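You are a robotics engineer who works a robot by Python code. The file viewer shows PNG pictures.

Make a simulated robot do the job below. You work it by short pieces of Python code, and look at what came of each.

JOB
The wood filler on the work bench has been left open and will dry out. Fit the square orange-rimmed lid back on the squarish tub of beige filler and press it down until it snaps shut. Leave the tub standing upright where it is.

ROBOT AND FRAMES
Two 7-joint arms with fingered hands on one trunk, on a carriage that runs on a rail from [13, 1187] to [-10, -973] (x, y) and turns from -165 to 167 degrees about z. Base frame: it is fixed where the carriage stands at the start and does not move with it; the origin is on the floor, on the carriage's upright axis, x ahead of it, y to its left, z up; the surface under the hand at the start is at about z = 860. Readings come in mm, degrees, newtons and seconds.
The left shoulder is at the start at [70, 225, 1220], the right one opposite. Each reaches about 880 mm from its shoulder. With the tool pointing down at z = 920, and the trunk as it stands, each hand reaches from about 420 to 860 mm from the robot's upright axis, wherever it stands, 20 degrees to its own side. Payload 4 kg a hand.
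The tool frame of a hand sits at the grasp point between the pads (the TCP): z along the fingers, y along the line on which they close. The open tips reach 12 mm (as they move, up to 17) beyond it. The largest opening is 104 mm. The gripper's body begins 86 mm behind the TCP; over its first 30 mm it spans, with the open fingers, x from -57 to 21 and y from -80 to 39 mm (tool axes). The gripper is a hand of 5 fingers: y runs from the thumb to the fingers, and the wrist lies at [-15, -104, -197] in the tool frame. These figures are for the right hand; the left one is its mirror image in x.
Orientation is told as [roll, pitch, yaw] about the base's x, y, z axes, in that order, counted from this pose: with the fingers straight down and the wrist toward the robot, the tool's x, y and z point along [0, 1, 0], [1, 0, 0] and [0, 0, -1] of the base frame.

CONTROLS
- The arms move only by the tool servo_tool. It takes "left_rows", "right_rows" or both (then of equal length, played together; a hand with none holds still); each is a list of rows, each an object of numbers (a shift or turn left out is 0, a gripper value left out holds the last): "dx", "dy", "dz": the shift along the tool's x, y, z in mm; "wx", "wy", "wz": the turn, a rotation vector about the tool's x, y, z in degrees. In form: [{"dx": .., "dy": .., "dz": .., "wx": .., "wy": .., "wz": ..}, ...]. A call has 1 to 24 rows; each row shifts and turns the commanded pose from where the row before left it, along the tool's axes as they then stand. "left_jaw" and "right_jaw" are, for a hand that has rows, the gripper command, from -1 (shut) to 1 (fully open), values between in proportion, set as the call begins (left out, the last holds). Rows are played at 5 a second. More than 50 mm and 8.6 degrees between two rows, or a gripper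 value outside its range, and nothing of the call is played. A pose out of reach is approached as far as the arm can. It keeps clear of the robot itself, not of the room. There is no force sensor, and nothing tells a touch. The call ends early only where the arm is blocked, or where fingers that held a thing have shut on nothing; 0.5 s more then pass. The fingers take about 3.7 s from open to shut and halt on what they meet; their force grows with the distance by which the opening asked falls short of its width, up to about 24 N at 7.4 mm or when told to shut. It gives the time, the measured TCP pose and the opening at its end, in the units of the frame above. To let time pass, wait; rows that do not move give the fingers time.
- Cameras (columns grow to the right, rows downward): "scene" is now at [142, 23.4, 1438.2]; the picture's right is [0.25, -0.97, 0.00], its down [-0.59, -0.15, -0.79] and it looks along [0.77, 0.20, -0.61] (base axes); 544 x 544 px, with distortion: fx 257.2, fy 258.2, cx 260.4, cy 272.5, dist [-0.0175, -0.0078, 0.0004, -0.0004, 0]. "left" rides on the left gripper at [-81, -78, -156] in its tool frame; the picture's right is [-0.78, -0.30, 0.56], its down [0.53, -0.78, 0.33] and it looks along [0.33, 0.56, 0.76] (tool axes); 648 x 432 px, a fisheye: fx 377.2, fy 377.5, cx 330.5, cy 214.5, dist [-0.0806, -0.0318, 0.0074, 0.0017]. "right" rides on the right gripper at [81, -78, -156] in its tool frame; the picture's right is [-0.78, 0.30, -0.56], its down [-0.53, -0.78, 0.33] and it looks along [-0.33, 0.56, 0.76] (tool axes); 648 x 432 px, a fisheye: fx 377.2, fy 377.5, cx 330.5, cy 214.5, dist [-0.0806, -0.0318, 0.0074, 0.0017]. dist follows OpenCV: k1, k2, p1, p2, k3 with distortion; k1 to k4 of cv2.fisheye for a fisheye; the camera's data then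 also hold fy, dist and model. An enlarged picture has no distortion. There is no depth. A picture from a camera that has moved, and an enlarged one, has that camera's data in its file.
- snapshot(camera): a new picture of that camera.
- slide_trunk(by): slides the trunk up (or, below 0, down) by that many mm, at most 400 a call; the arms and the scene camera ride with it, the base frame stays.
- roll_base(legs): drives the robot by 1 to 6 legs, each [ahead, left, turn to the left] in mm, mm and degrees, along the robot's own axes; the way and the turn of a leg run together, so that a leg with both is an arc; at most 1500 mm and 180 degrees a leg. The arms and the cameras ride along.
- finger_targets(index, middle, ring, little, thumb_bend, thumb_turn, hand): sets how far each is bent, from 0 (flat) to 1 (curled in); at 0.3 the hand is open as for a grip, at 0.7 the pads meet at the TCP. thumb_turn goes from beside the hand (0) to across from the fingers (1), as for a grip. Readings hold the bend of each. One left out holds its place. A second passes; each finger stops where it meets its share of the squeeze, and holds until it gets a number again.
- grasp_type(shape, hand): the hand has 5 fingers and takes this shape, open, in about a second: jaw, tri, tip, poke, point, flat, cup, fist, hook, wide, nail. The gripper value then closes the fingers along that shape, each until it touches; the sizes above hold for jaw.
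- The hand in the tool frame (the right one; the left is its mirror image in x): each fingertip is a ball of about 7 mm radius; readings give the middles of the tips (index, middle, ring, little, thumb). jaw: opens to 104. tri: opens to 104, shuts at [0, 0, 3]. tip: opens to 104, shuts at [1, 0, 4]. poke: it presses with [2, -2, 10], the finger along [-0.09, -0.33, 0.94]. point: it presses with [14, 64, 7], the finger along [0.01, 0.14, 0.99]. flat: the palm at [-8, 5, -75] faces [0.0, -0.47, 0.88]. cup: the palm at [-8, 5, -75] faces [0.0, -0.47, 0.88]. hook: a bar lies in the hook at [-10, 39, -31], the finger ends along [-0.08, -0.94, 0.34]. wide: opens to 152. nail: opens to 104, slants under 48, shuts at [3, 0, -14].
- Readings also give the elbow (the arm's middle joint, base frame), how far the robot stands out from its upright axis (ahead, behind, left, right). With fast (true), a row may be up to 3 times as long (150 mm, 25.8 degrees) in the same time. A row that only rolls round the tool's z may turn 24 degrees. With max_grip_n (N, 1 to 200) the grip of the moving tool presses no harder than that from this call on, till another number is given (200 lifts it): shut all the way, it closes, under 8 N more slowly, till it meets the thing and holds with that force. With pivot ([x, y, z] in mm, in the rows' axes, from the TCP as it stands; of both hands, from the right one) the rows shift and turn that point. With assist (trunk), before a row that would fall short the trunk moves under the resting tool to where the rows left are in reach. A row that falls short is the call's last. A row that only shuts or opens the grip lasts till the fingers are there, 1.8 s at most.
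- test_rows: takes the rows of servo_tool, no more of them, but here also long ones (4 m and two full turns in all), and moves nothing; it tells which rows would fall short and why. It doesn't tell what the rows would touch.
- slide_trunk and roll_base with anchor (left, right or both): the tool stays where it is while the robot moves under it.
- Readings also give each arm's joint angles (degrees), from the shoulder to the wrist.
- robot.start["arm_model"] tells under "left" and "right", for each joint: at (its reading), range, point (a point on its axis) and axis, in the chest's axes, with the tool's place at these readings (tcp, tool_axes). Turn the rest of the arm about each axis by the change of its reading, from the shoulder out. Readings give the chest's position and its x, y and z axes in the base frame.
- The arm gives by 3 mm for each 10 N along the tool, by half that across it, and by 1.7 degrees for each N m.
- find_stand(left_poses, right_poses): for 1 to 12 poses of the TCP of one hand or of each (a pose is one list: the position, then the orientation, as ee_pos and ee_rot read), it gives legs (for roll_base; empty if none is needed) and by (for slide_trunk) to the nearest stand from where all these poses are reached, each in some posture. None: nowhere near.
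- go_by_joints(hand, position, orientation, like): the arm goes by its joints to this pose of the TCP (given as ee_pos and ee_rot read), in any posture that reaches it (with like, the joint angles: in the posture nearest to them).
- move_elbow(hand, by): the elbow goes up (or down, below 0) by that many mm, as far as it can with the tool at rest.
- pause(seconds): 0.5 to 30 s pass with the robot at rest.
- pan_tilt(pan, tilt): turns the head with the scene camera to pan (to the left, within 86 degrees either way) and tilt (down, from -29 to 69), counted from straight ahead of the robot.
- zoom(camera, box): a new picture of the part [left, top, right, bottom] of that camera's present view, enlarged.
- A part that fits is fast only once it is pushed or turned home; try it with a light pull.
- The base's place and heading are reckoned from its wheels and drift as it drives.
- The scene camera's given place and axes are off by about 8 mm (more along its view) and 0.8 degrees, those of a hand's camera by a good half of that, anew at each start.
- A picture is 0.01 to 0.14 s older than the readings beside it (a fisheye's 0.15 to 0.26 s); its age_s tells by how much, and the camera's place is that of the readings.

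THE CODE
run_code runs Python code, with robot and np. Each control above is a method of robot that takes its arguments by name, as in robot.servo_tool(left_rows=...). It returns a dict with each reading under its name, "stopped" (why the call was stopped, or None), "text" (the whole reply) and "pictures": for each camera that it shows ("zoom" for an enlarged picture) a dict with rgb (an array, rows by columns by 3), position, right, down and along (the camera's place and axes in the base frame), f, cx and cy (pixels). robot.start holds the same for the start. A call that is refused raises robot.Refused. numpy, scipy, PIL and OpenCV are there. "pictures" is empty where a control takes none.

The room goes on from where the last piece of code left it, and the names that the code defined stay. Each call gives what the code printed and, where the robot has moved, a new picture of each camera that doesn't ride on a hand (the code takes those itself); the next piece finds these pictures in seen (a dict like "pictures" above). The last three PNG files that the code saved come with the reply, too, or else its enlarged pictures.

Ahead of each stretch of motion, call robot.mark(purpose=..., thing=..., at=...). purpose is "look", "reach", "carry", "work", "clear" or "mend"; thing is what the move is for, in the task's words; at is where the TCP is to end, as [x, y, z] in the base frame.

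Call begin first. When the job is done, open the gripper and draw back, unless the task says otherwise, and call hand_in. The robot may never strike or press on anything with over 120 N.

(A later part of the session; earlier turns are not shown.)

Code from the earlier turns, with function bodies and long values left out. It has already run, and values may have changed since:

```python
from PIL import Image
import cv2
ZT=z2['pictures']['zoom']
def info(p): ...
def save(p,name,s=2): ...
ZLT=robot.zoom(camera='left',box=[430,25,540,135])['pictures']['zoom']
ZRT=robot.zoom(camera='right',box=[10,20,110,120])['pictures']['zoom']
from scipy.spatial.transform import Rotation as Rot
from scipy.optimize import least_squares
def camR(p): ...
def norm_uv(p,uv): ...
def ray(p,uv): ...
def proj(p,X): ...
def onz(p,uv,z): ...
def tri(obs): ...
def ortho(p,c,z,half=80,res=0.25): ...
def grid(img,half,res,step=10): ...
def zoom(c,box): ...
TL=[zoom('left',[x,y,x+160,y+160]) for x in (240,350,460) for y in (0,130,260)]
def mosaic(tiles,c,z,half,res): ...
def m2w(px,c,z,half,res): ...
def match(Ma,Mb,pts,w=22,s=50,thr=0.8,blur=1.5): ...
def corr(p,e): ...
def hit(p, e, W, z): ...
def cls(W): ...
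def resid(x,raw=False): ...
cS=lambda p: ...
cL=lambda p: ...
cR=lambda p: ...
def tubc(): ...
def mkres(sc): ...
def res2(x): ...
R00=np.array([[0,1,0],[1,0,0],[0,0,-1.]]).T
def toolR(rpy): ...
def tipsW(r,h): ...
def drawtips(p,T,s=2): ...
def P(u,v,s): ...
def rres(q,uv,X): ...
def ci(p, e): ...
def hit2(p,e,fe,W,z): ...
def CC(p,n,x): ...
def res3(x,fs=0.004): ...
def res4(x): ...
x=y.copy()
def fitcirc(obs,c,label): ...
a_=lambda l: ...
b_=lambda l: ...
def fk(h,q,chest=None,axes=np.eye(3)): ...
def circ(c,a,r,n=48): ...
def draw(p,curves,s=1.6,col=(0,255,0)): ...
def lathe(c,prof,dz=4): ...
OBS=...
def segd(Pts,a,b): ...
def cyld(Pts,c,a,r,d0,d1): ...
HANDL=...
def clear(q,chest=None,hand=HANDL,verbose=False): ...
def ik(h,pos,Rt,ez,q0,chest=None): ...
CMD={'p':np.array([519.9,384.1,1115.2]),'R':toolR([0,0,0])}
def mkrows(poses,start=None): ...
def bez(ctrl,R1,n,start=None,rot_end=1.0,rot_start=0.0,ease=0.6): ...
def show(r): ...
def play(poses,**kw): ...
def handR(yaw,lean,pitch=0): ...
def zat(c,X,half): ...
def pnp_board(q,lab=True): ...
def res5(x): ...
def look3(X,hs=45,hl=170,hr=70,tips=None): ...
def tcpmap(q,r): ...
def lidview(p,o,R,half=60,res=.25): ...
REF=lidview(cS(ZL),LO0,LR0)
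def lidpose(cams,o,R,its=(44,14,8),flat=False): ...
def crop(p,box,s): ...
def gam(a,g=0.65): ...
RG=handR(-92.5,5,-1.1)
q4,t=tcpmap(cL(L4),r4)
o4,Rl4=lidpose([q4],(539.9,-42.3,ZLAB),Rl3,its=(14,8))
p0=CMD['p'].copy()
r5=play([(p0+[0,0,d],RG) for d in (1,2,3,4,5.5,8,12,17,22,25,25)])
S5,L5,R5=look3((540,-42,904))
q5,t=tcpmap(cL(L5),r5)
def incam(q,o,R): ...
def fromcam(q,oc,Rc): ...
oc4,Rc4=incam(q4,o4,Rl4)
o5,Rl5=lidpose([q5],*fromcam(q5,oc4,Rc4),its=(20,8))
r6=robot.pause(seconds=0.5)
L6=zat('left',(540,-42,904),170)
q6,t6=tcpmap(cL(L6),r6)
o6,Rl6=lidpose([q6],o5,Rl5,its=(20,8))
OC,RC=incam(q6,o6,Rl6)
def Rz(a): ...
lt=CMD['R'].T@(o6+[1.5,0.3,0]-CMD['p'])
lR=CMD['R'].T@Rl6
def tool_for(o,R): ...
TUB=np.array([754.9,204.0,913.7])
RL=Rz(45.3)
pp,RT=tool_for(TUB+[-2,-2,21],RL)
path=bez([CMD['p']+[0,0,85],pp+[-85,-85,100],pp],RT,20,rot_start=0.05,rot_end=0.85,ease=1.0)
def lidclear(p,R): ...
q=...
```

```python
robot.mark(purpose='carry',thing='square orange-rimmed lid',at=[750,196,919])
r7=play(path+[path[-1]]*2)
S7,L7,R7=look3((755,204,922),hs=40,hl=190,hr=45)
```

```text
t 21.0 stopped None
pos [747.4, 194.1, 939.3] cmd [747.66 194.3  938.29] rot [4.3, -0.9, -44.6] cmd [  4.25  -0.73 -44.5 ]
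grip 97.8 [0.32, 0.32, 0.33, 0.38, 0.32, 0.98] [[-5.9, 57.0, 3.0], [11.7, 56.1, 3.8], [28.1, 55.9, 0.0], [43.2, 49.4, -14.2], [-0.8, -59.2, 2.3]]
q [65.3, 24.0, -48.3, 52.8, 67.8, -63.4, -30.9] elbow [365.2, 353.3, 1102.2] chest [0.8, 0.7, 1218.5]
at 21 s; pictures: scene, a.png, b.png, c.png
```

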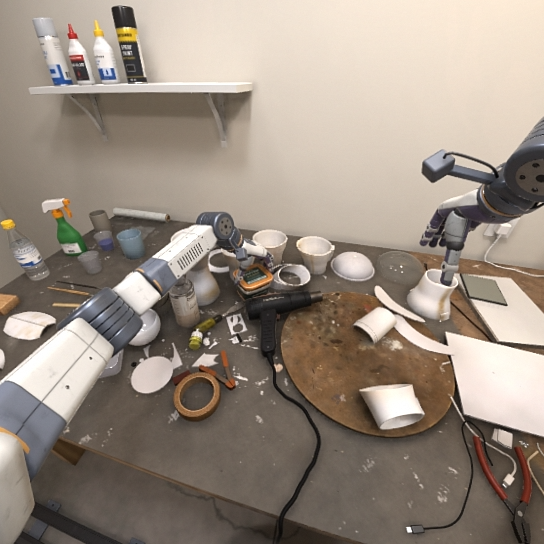

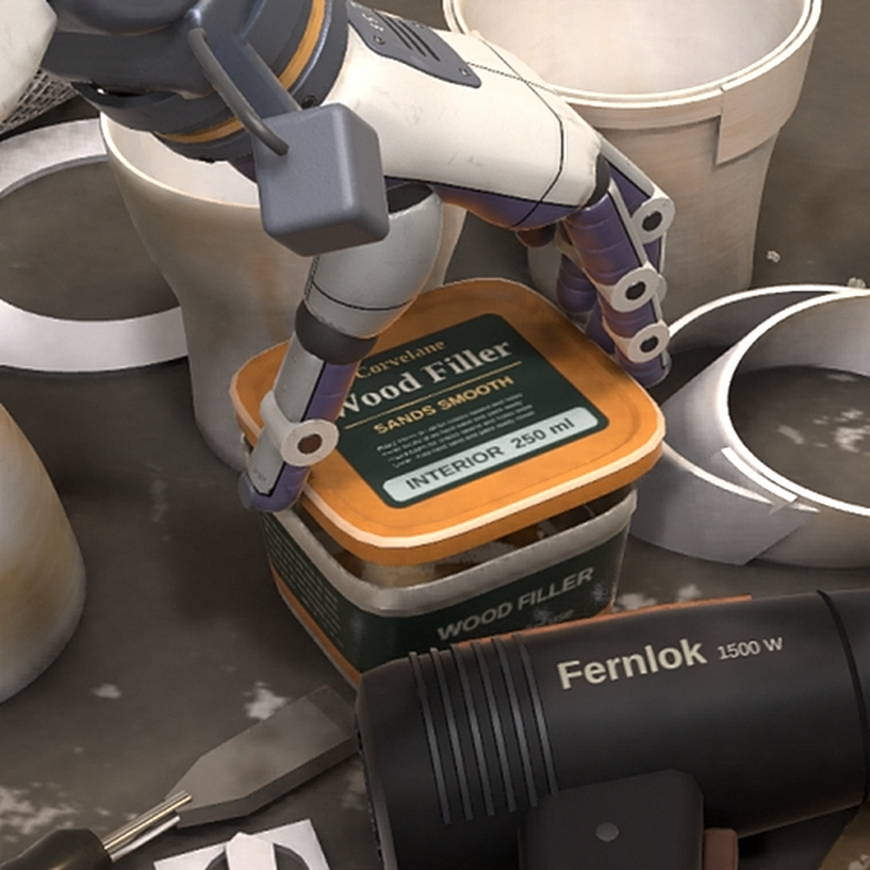

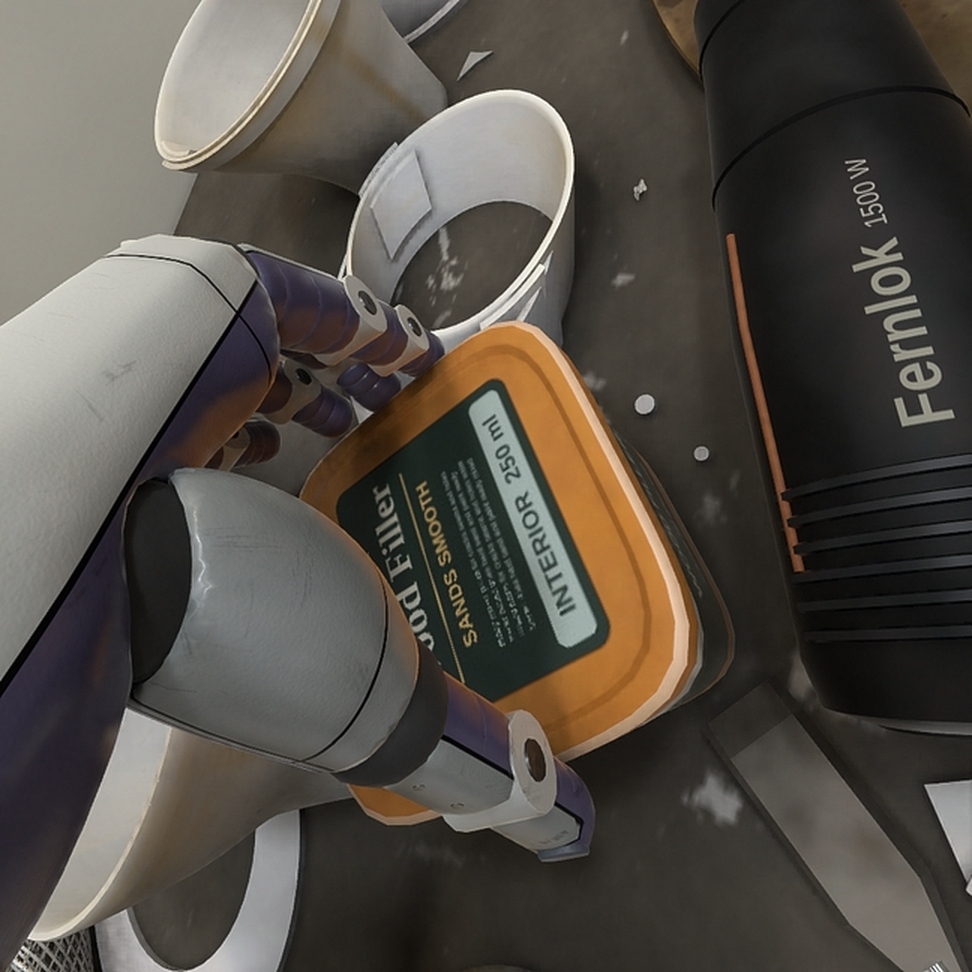

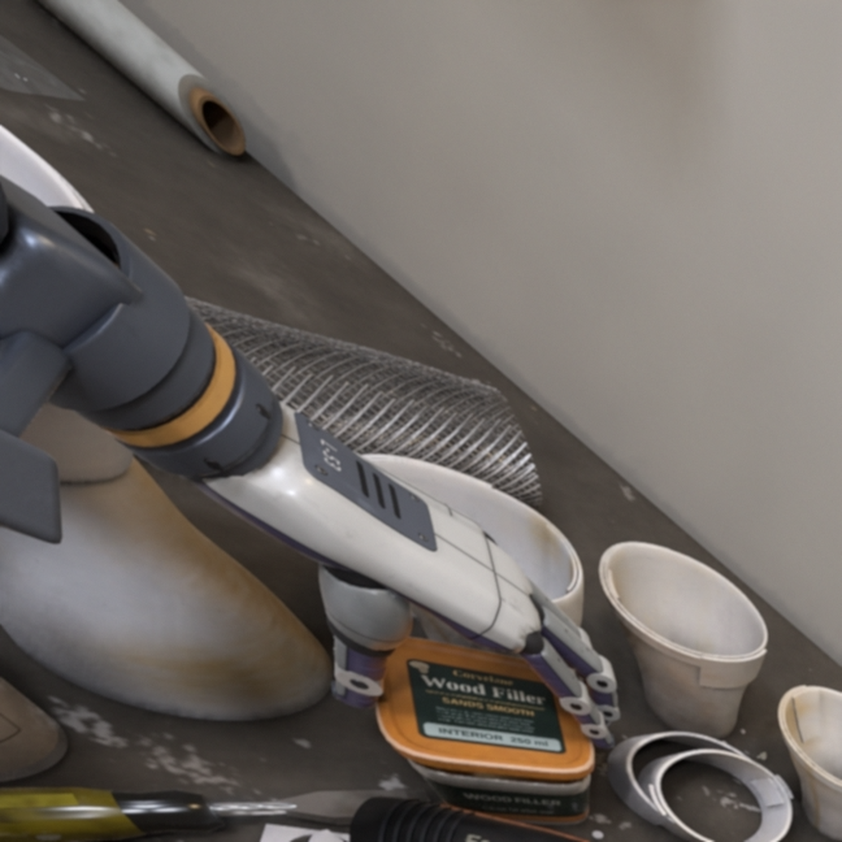

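```python
def register(new,old,excl=None,label=''):
    # small rotation that lays the static parts of 'new' on 'old' (same standpoint)
    h,w=old['rgb'].shape[:2]; U,V=np.meshgrid(np.arange(w),np.arange(h))
    X=onz(old,np.c_[U.ravel(),V.ravel()],890); uv=proj(new,X).astype(np.float32).reshape(h,w,2)
    im=cv2.remap(new['rgb'],uv[...,0],uv[...,1],cv2.INTER_CUBIC); hh,ww=new['rgb'].shape[:2]
    okm=(uv[...,0]>1)&(uv[...,0]<ww-2)&(uv[...,1]>1)&(uv[...,1]<hh-2)
    pt=cv2.goodFeaturesToTrack(cv2.cvtColor(old['rgb'],cv2.COLOR_RGB2GRAY),300,0.003,12,blockSize=9).reshape(-1,2).round()
    pt=pt[np.linalg.norm(onz(old,pt,890)[:,:2]-TUB[:2],axis=1)<200]
    m=match((old['rgb'],np.ones((h,w),bool)),(im,okm),pt,w=14,s=12,thr=0.95,blur=1); ids=list(m)
    Xo=onz(old,pt[ids],890); un=proj(new,onz(old,[m[i][:2] for i in ids],890))
    s=least_squares(lambda e:(proj(corr(new,np.r_[e,0,0,0,0]),Xo)-un).ravel(),[0,0],loss='cauchy',f_scale=0.4)
    print(label,'reg',len(ids),s.x,round(np.median(np.abs(s.fun)),2)); return corr(new,np.r_[s.x,0,0,0,0])
R7=zoom('right',[30,35,95,100]); S7z=zat('scene',(755,204,920),30)
def measure(S,R,L,r):
    s=register(cS(S),cS(ZT),label='S'); rr=register(cR(R),cR(ZRT),label='R')
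    ql=cL(L); oL,RLl=lidpose([ql],*fromcam(ql,OC,RC),its=(20,8)); oc,rc=incam(ql,oL,RLl); print('in-hand change',camR(ql)@(oc-OC),np.degrees(Rot.from_matrix(rc@RC.T).as_rotvec()))
    o,Rl=lidpose([s,rr],oL,RLl,its=(24,8)); return o,Rl,s,rr
o7,Rl7,s7,rr7=measure(S7,R7,L7,r7)
print('offset',o7-TUB)
print(clear(r7['left_joint angles']))
def sup(c,R,a,z=0,n=4.6):
    t=np.linspace(0,2*np.pi,120,endpoint=False); r=a/(np.abs(np.cos(t))**n+np.abs(np.sin(t))**n)**(1/n)
    return c+np.c_[r*np.cos(t),r*np.sin(t),np.full(len(t),z)]@R.T
Image.fromarray(np.hstack([grid(lidview(p,TUB,RL)[0],60,.25) for p in (cS(ZT),cL(ZLT),cR(ZRT))]+[grid(REF[0],60,.25)])).save('a.png')
save(draw(s7,[sup(TUB,RL,49.5),sup(o7,Rl7,52.2,-7.5)],1.8),'b.png',1); save(draw(rr7,[sup(TUB,RL,49.5),sup(o7,Rl7,52.2,-7.5)],1.5),'c.png',1)
```

```text
S reg 61 [-0.15 -0.16] 0.2
R reg 9 [ 4.16 -1.61] 0.39
lid [753.53 202.76 934.89] [-0.61  1.72 45.02] n [55] med 0.012
in-hand change [ 0.14 -0.12 -0.39] [ 0.78  0.86 -0.98]
lid [753.25 201.27 935.96] [-0.6   1.56 45.12] n [69, 76] med 0.041
offset [-1.65 -2.73 22.26]
{'vase': ('housing', 31), 'cup': ('little', 21), 'cup2': ('little', 38), 'ring': ('index', 27), 'can': ('fore', 55), 'gun': ('thumb', 50)}
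at 21 s; pictures: a.png, b.png, c.png
```

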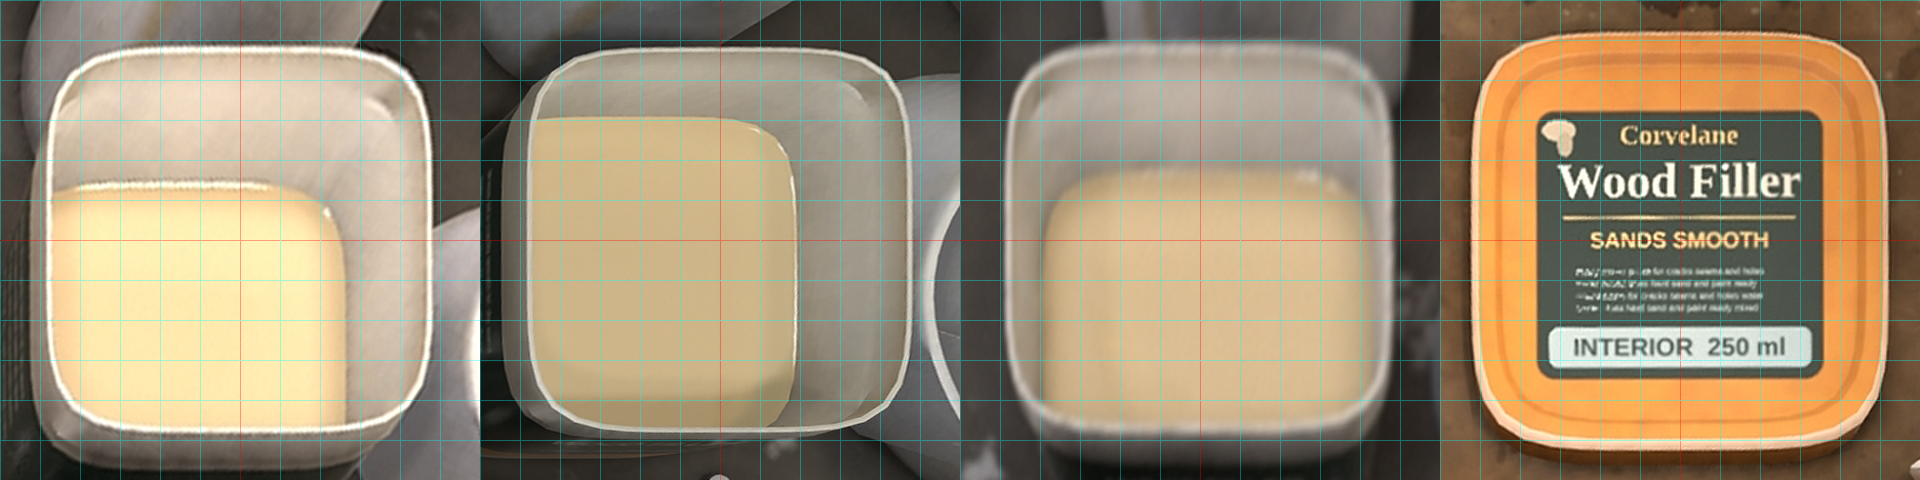

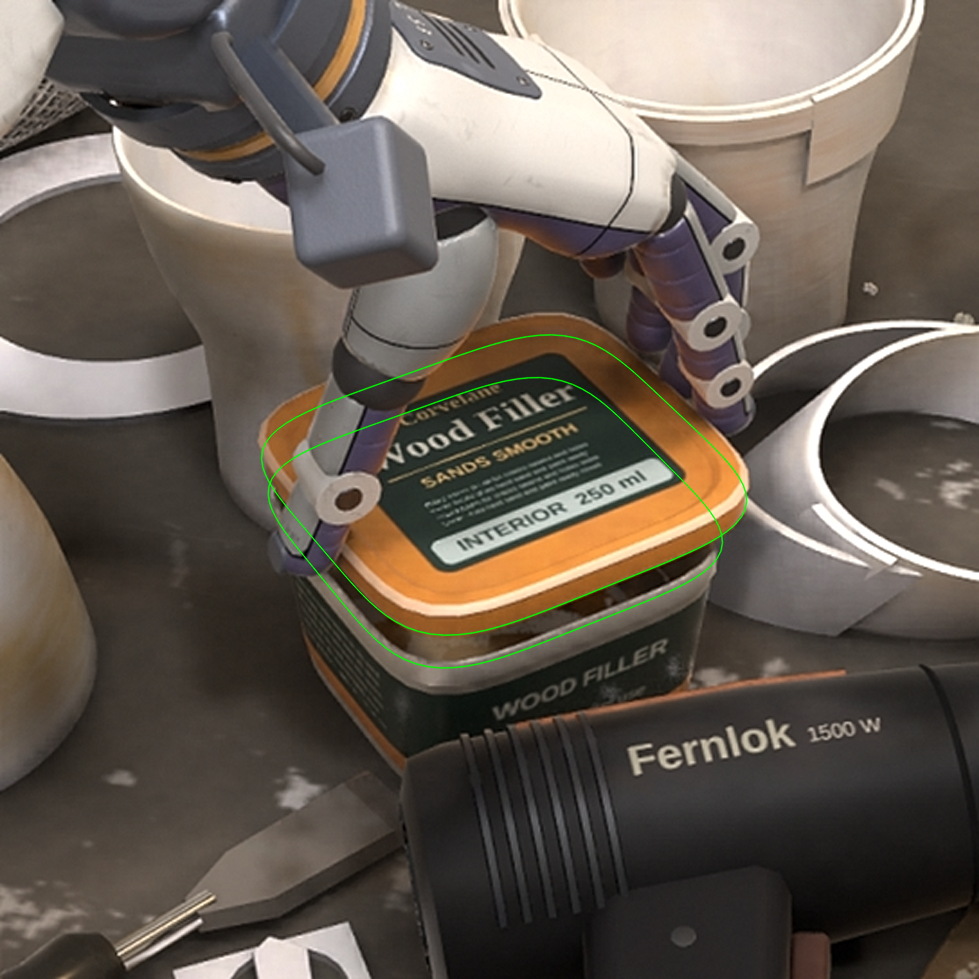

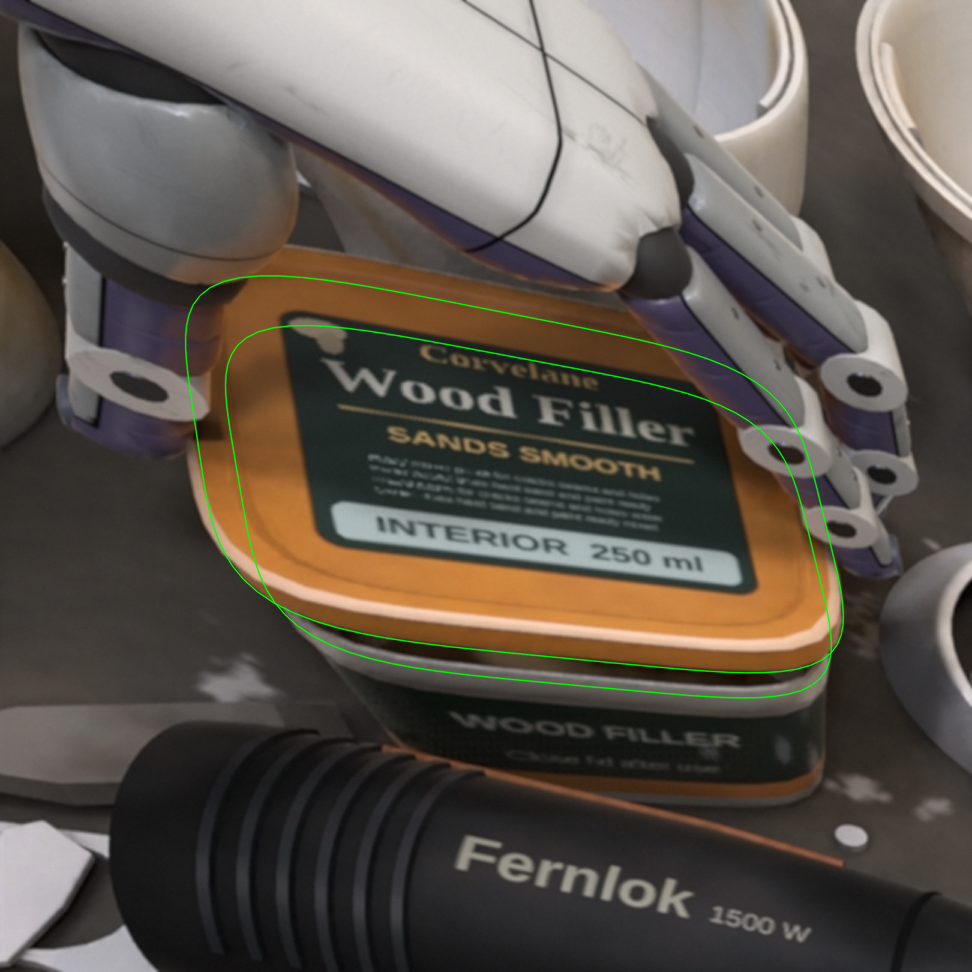

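```python
ZTAB=x[18]; ct=(740,170)
MT=mosaic([cL(p) for p in TL+[ZLT]],ct,ZTAB,170,.4)
gt=cv2.GaussianBlur(cv2.cvtColor(MT[0],cv2.COLOR_RGB2GRAY),(0,0),2)
ptab=cv2.goodFeaturesToTrack(gt,1500,0.0002,10,blockSize=9).reshape(-1,2).round(); Wtab=m2w(ptab,ct,ZTAB,170,.4)
def pnp_tab(q,label,vis=None,col=(0,255,0),prior=(1.5,.15)):
    m=match(MT,mosaic([q],ct,ZTAB,170,.4),ptab,w=16,s=18,thr=0.88); ids=list(m); Wo=m2w([m[i][:2] for i in ids],ct,ZTAB,170,.4); Wt=Wtab[ids]
    d=Wo-Wt; ok=np.linalg.norm(d-np.median(d,0),axis=1)<1.5
    for it in range(3):
        s=least_squares(lambda e:np.r_[(hit(q,e,Wo[ok],ZTAB)-Wt[ok])[:,:2].ravel()/.25,e[:3]/prior[0],e[3:]/prior[1]],np.zeros(6))
        er=np.linalg.norm(hit(q,s.x,Wo,ZTAB)-Wt,axis=1); ok=er<(0.9,0.5,0.4)[it]
    print(label,ok.sum(),'of',len(ids),'shift',np.median(d,0),'e',s.x,'med',np.median(er[ok]))
    if vis is not None:
        for i in np.array(ids)[ok]: cv2.circle(vis,tuple(ptab[i].astype(int)),int(3+len(label)),col,1)
    return corr(q,s.x)
vis=MT[0].copy()
l7=pnp_tab(cL(L7),'L',vis); s7b=pnp_tab(cS(S7),'S  ',vis,(255,0,0)); r7b=pnp_tab(cR(R7),'R    ',vis,(0,128,255),(3,.3))
oa,Ra=lidpose([l7],o7,Rl7,its=(20,8)); ob,Rb=lidpose([s7b,r7b],o7,Rl7,its=(20,8)); oc_,Rc_=lidpose([s7,r7b,l7],o7,Rl7,its=(20,8))
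save(vis,'a.png',1)
Image.fromarray(np.hstack([grid(lidview(p,TUB,RL)[0],60,.25) for p in (s7,s7b,r7b,l7)])).save('b.png')
```

```text
L 45 of 72 shift [0.32 1.21 0.  ] e [ 0.66 -1.02  0.47 -0.    0.   -0.05] med 0.1226989410700373
S   24 of 35 shift [-0.41 -0.37  0.  ] e [ 0.48 -0.88  0.16 -0.04 -0.04  0.01] med 0.12268341165843477
R     3 of 7 shift [-4.1   1.03  0.  ] e [ 2.47 -0.71 -0.16  0.09  0.15  0.06] med 0.06137869951993784
lid [753.5  201.53 934.41] [-0.63  1.75 45.06] n [55] med 0.012
lid [753.05 201.23 935.7 ] [-0.7   1.41 45.07] n [68, 75] med 0.071
lid [753.03 201.34 935.21] [-0.5   1.66 45.11] n [66, 74, 53] med 0.098
at 21 s; pictures: a.png, b.png
```

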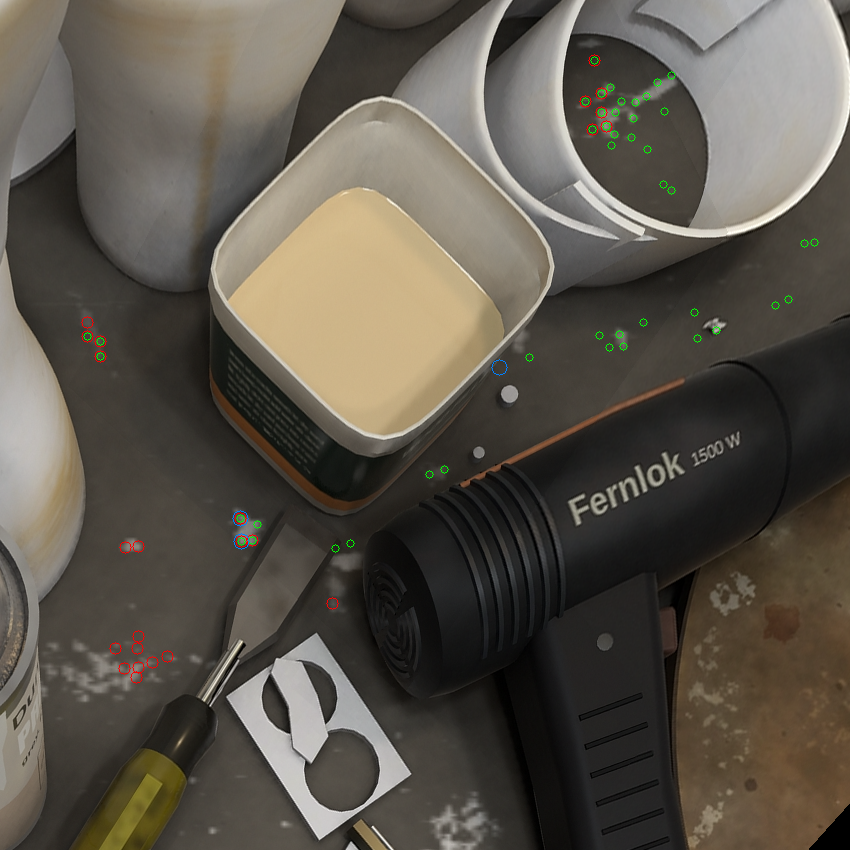

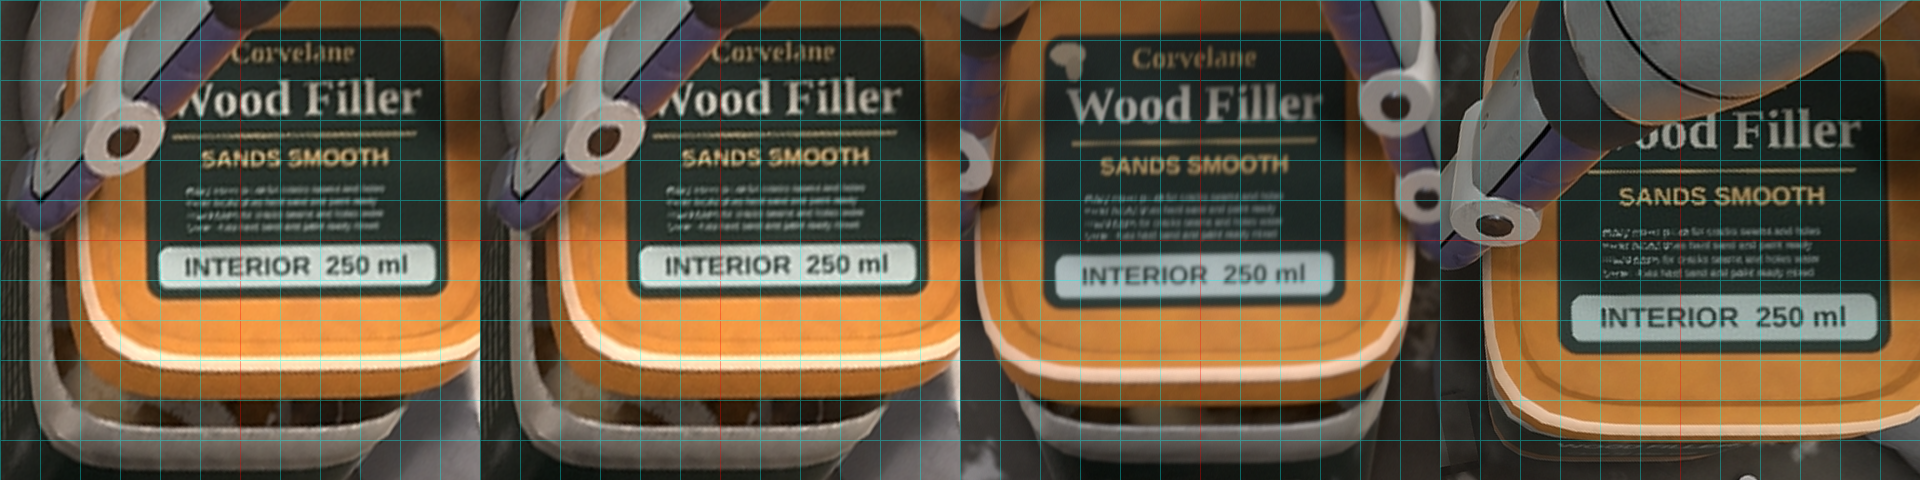

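```python
o7=np.array([753.3,201.4,934.9]); Rl7=Ra
OC,RC=incam(l7,oa,Ra)
lt=CMD['R'].T@(o7-CMD['p']); lR=CMD['R'].T@Rl7
poses=[tool_for(TUB+d,RL) for d in ([-.7,-1.1,18],[0,0,13.5],[0,0,9.5],[0,0,6.5],[0,0,4.2],[0,0,3],[0,0,3],[0,0,3])]
robot.mark(purpose='carry',thing='square orange-rimmed lid',at=poses[-1][0].round().tolist())
r8=play(poses)
S8,L8,_=look3((755,204,916),hs=35,hl=190,hr=45); R8=zoom('right',[30,35,95,100]); save(R8,'c.png',1.4)
def meas(S,L,R,init=None):
    l=pnp_tab(cL(L),'L'); s=register(cS(S),cS(ZT),label='S'); rr=register(cR(R),cR(ZRT),label='R')
    oa,Ra=lidpose([l],*(init or fromcam(l,OC,RC)),its=(24,8)); ob,Rb=lidpose([s,rr],oa,Ra,its=(20,8)); print('offsets',oa-TUB,ob-TUB)
    return oa,Ra,l,s,rr
o8,Rl8,l8,s8,rr8=meas(S8,L8,R8); print('in-hand',o8-fromcam(l8,OC,RC)[0]); print(clear(r8['left_joint angles']))
```

```text
t 22.7 stopped None
pos [749.1, 196.0, 922.3] cmd [749.24 196.78 919.8 ] rot [6.0, 0.0, -44.0] cmd [  6.    -0.11 -44.28]
grip 98.2 [0.32, 0.32, 0.33, 0.38, 0.31, 0.98] [[-5.9, 57.0, 3.0], [11.7, 56.1, 3.8], [28.1, 55.9, 0.0], [43.2, 49.4, -14.2], [0.7, -59.8, 1.8]]
q [64.3, 23.5, -49.1, 52.0, 65.9, -61.4, -31.0] elbow [361.1, 347.8, 1092.8] chest [0.5, 0.6, 1218.5]
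L 37 of 65 shift [ 2.81 -0.25  0.  ] e [ 2.55  0.25  0.89 -0.01 -0.01 -0.07] med 0.11044683174666035
S reg 44 [0.09 0.16] 0.26
R reg 8 [ 3.83 -1.71] 0.31
lid [755.   204.42 917.27] [-0.18  0.05 45.37] n [55] med 0.011
lid [755.05 204.01 918.02] [-0.11 -0.17 45.45] n [68, 75] med 0.042
offsets [0.1  0.42 3.57] [0.15 0.01 4.32]
in-hand [-0.02  0.16 -0.09]
{'vase': ('housing', 22), 'cup': ('little', 15), 'cup2': ('little', 38), 'ring': ('index', 10), 'can': ('fore', 46), 'gun': ('thumb', 48)}
at 23 s; pictures: scene, a.png, b.png, c.png
```

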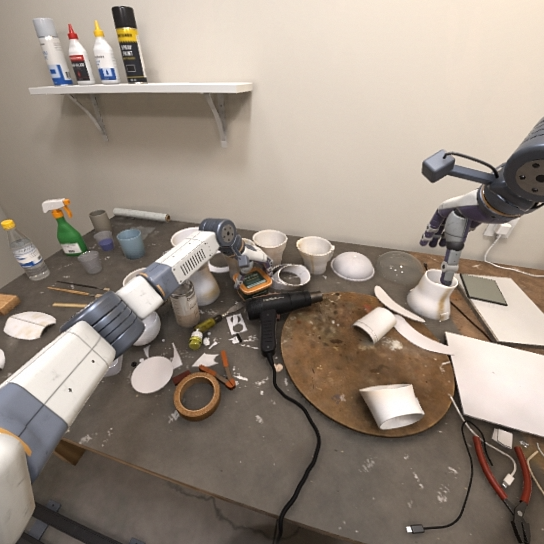

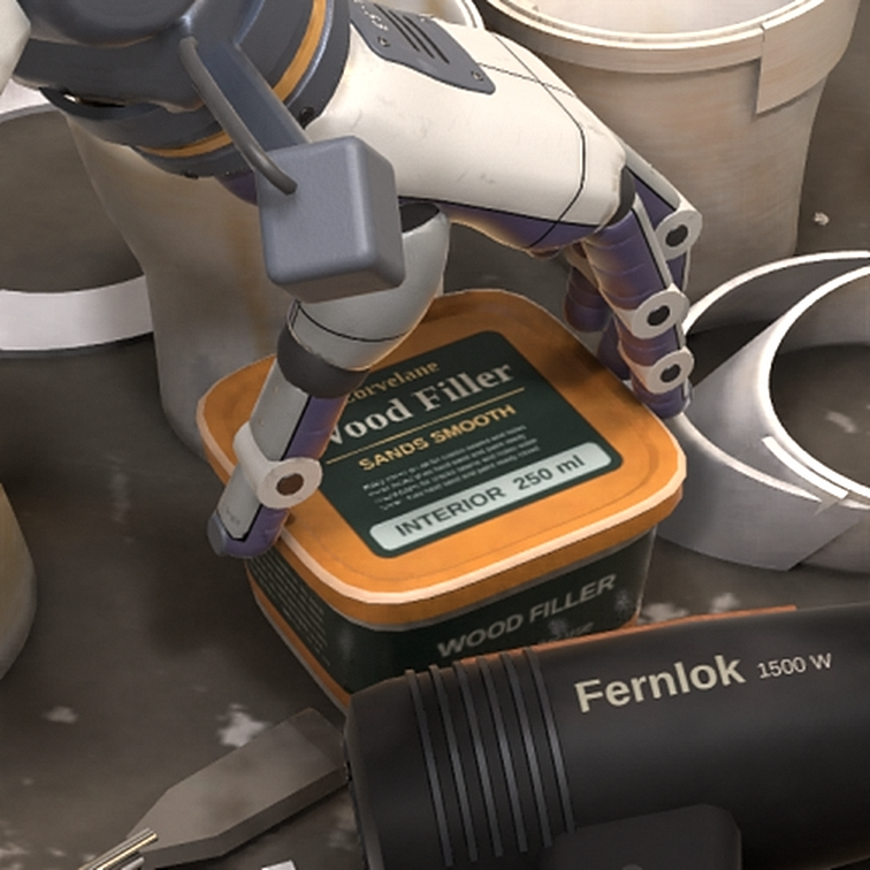

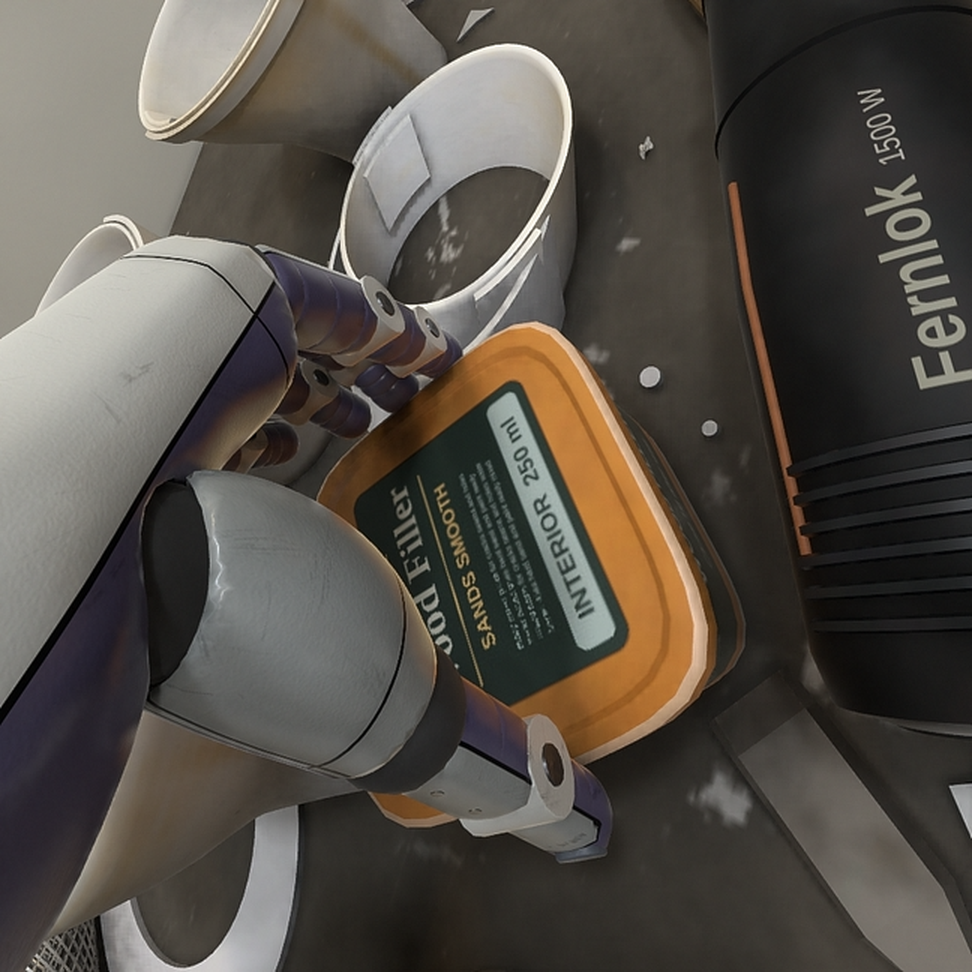

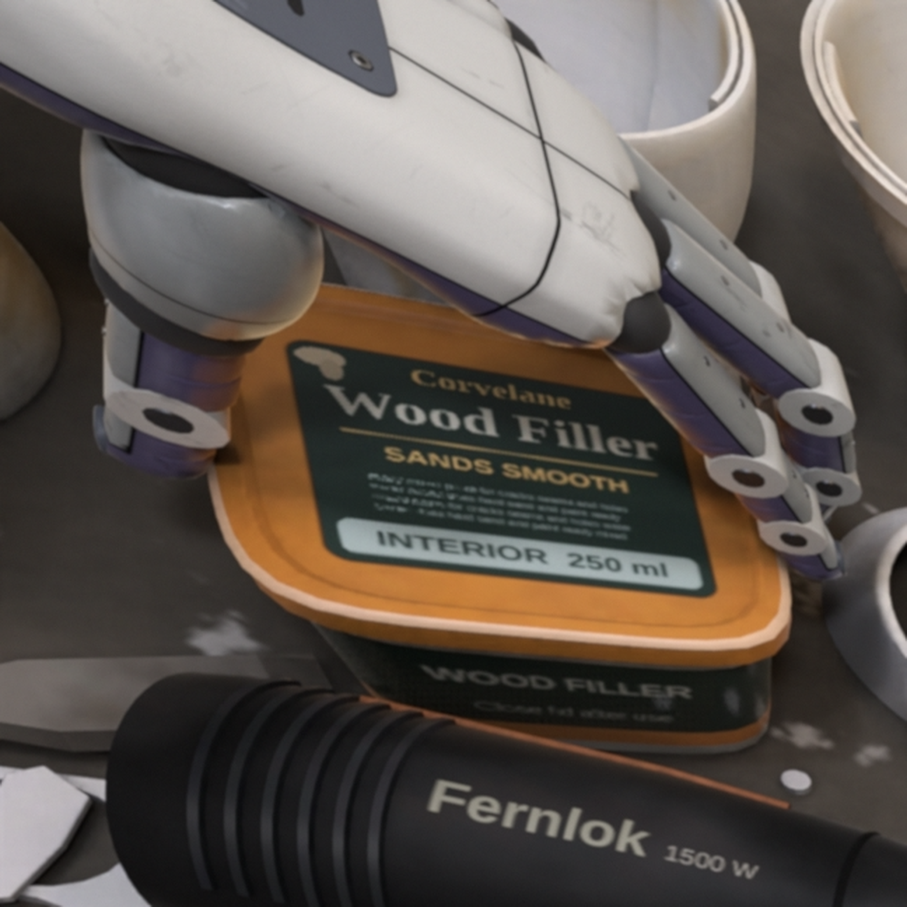

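```python
p0=CMD['p'].copy()
robot.mark(purpose='work',thing='square orange-rimmed lid',at=(p0-[0,0,4]).round().tolist())
r9=play([(p0-[0,0,d],CMD['R']) for d in (1.5,3,4,4,4)])
S9,L9,_=look3((755,204,916),hs=35,hl=190,hr=45); R9=zoom('right',[30,35,95,100]); save(R9,'c.png',1.4)
o9,Rl9,l9,s9,rr9=meas(S9,L9,R9); print('in-hand',o9-fromcam(l9,OC,RC)[0]); print(clear(r9['left_joint angles']))
```

```text
t 23.8 stopped None
pos [749.8, 195.5, 920.8] cmd [749.24 196.78 915.8 ] rot [6.2, -0.1, -44.0] cmd [  6.    -0.11 -44.28]
grip 100.3 [0.31, 0.33, 0.33, 0.38, 0.25, 0.98] [[-5.9, 55.6, 4.6], [10.7, 54.7, 4.1], [28.1, 55.9, 0.0], [43.2, 49.4, -14.2], [0.7, -61.0, 0.8]]
q [64.1, 23.5, -49.1, 52.1, 65.8, -61.0, -31.1] elbow [363.4, 345.0, 1090.4] chest [-1.2, -0.7, 1219.7]
L 40 of 63 shift [ 0.41 -0.61  0.  ] e [-0.   -0.23  0.68 -0.14  0.05  0.  ] med 0.1176124412510165
S reg 41 [0.13 0.11] 0.23
R reg 9 [0.98 0.2 ] 0.56
lid [755.11 203.97 917.18] [ 0.03 -0.02 45.3 ] n [55] med 0.012
lid [754.97 203.95 917.78] [ 0.02 -0.16 45.33] n [66, 75] med 0.037
offsets [ 0.21 -0.03  3.48] [ 0.07 -0.05  4.08]
in-hand [-0.06  0.64  0.59]
{'vase': ('housing', 22), 'cup': ('little', 15), 'cup2': ('little', 38), 'ring': ('index', 8), 'can': ('fore', 44), 'gun': ('thumb', 47)}
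at 24 s; pictures: scene, a.png, b.png, c.png
```

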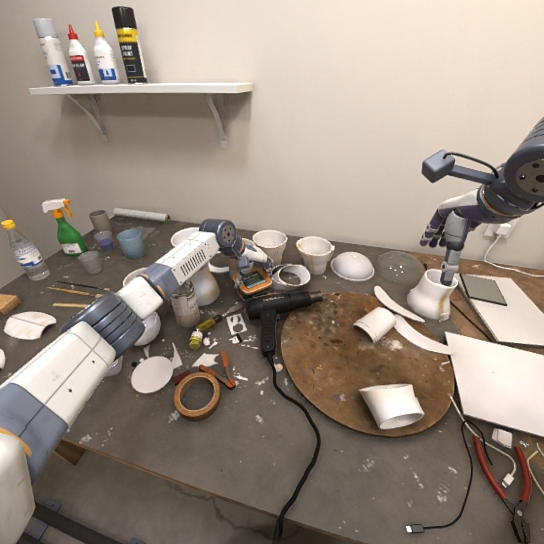

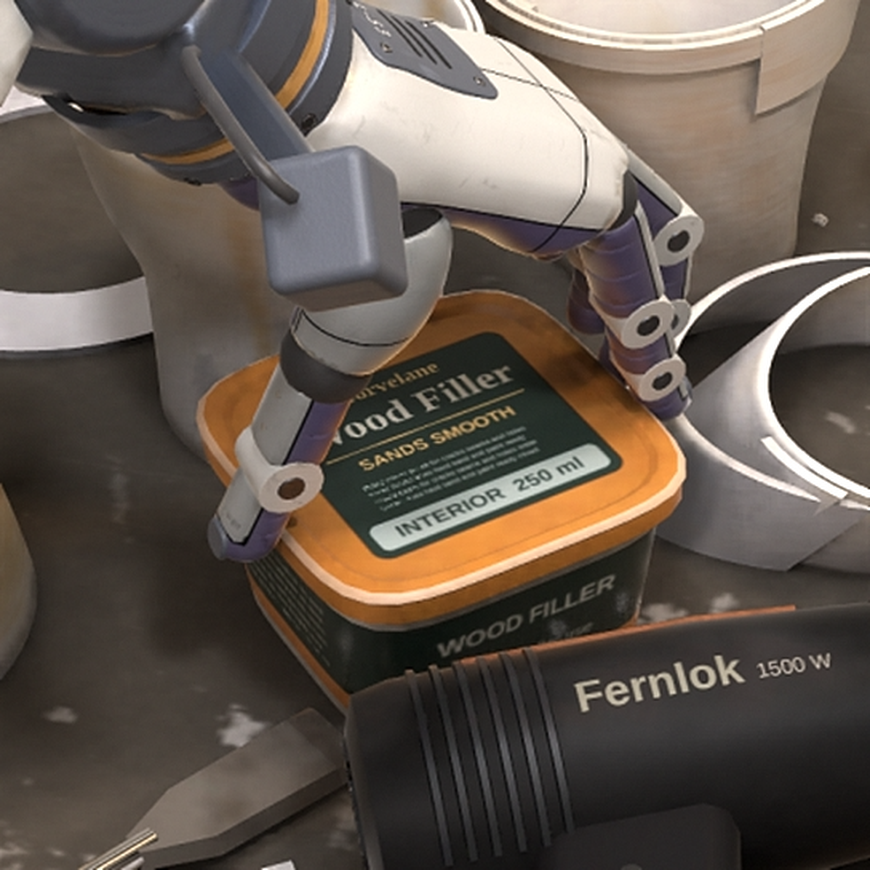

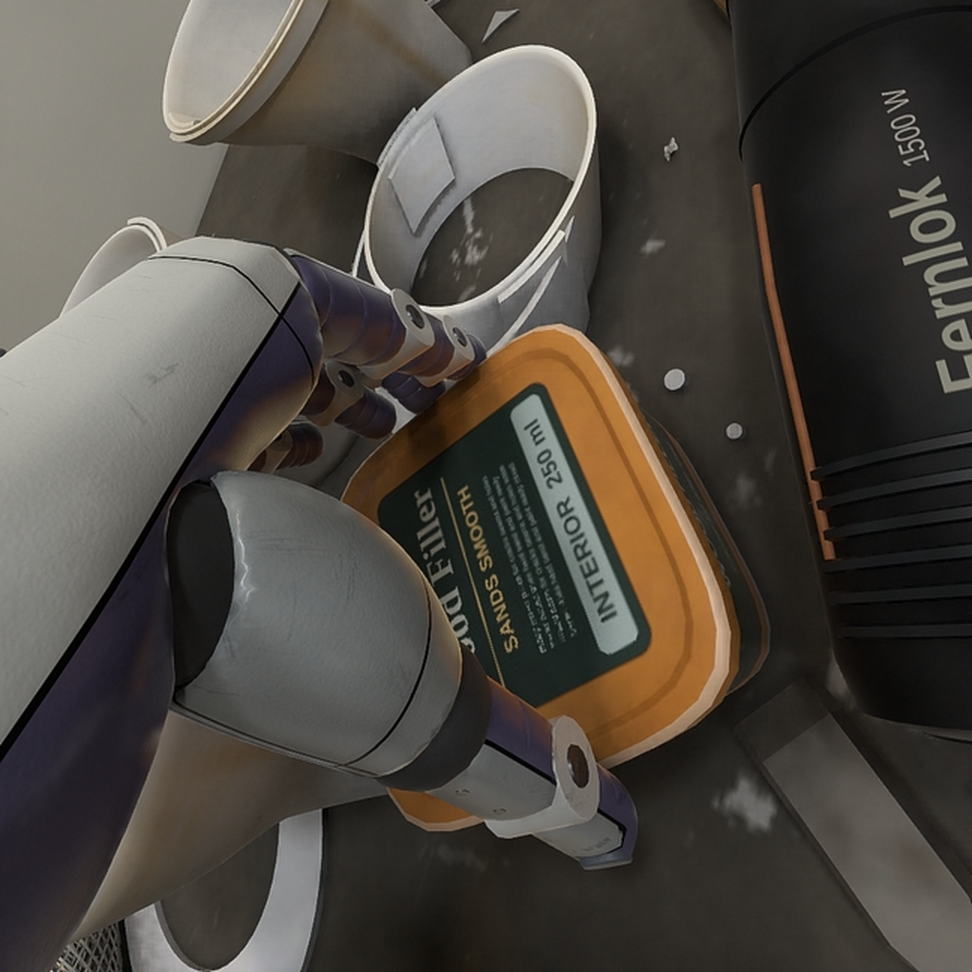

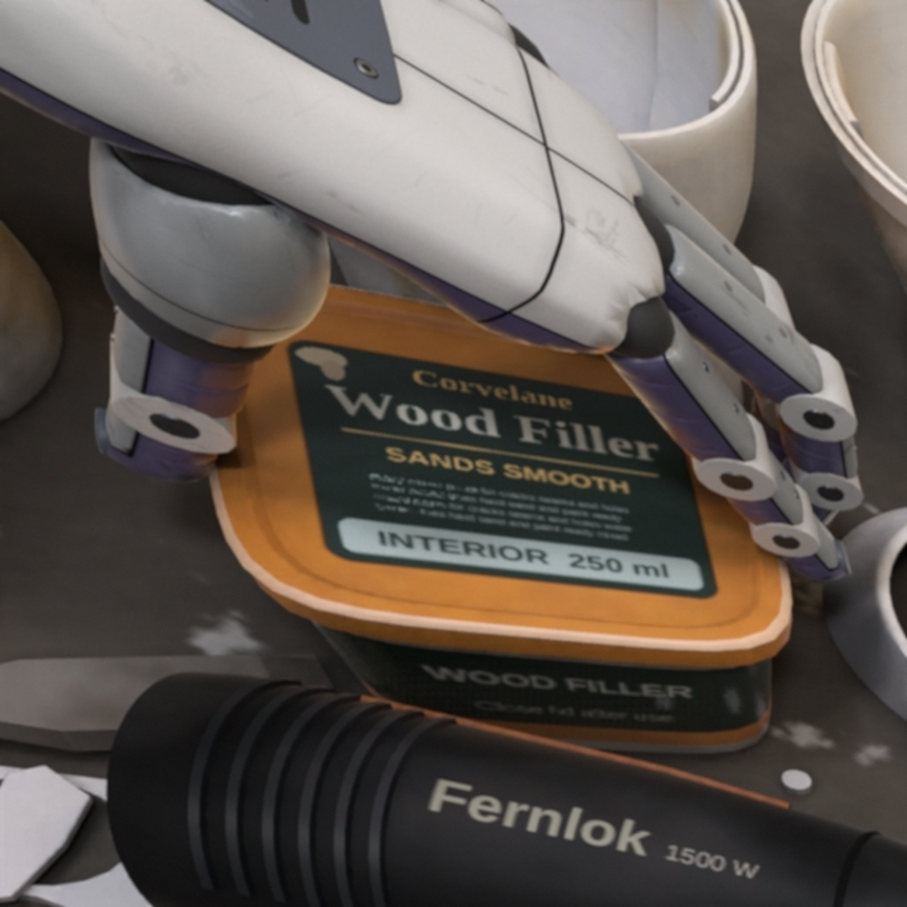

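```python
GRIP=(CMD['p']+[0,0,4],CMD['R'].copy())
RP=handR(-44.7,4.5,0); ex=handR(-44.7,0)[:,0]
pc=np.array([755.2,204.3,944.])-3*ex
H2=dict(HANDL); H2.update({'little':[((43,26,-10),(46,30,-50),10),((46,30,-50),(48,15,-82),11)],'ring':[((28,26,4),(29,32,-36),10),((29,32,-36),(29,18,-78),11)],'mid':[((11,26,8),(11,34,-34),10)],'index':[((-6,26,8),(-8,30,-34),10)],'thumb':[((0,-26,7),(0,-30,-55),11),((0,-30,-55),(0,-30,-90),17)]})
for z in (944,930,922):
    q,e=ik('left',np.r_[pc[:2],z],RP,1095,r9['left_joint angles']); print(z,clear(q,hand=H2),clear(q)['cup'])
robot.mark(purpose='clear',thing='square orange-rimmed lid',at=[750,197,938])
p0=CMD['p'].copy()
r=play([(p0+[0,0,d],CMD['R']) for d in (3,4.5,6,13,21)],left_jaw=0.47)
robot.mark(purpose='reach',thing='square orange-rimmed lid',at=pc.round().tolist())
r10=play(bez([pc],RP,8)+[(pc,RP)],left_jaw=-0.5,max_grip_n=200)
S10,L10,_=look3((755,204,925),hs=35,hl=190,hr=45); R10=zoom('right',[30,35,95,100]); save(R10,'c.png',1.4)
```

```text
944 {'vase': ('palm', 33), 'cup': ('little', 4), 'cup2': ('little', 55), 'ring': ('index', 48), 'can': ('fore', 57), 'gun': ('thumb', 60)} ('little', 14)
930 {'vase': ('housing', 22), 'cup': ('little', 5), 'cup2': ('little', 53), 'ring': ('index', 41), 'can': ('fore', 49), 'gun': ('thumb', 55)} ('little', 11)
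922 {'vase': ('housing', 15), 'cup': ('little', 5), 'cup2': ('little', 52), 'ring': ('index', 38), 'can': ('fore', 45), 'gun': ('thumb', 53)} ('little', 9)
t 25.3 stopped None
pos [750.0, 196.7, 938.2] cmd [749.24 196.78 936.8 ] rot [6.0, -0.1, -44.2] cmd [  6.    -0.11 -44.28]
grip 109.6 [0.27, 0.28, 0.28, 0.26, 0.38, 0.97] [[-6.3, 62.3, 0.9], [11.0, 63.1, 2.6], [27.5, 62.9, -2.1], [42.7, 59.8, -21.4], [0.4, -63.6, 0.1]]
q [65.4, 23.9, -48.7, 53.2, 65.8, -63.1, -30.0] elbow [362.4, 349.2, 1100.2] chest [-0.1, -0.8, 1220.2]
t 27.4 stopped None
pos [752.8, 201.9, 944.4] cmd [753.09 202.17 944.  ] rot [4.7, -0.3, -44.6] cmd [  4.5   0.  -44.7]
grip 38.5 [0.55, 0.56, 0.55, 0.55, 0.55, 1.0] [[-6.0, 25.3, 3.1], [11.3, 27.0, 4.3], [27.6, 26.6, -0.7], [44.0, 29.4, -13.0], [-0.5, -26.1, 3.1]]
q [66.5, 23.4, -47.8, 50.4, 67.6, -64.3, -32.6] elbow [368.2, 345.9, 1107.6] chest [-0.1, -0.7, 1220.3]
at 27 s; pictures: scene, a.png, b.png, c.png
```

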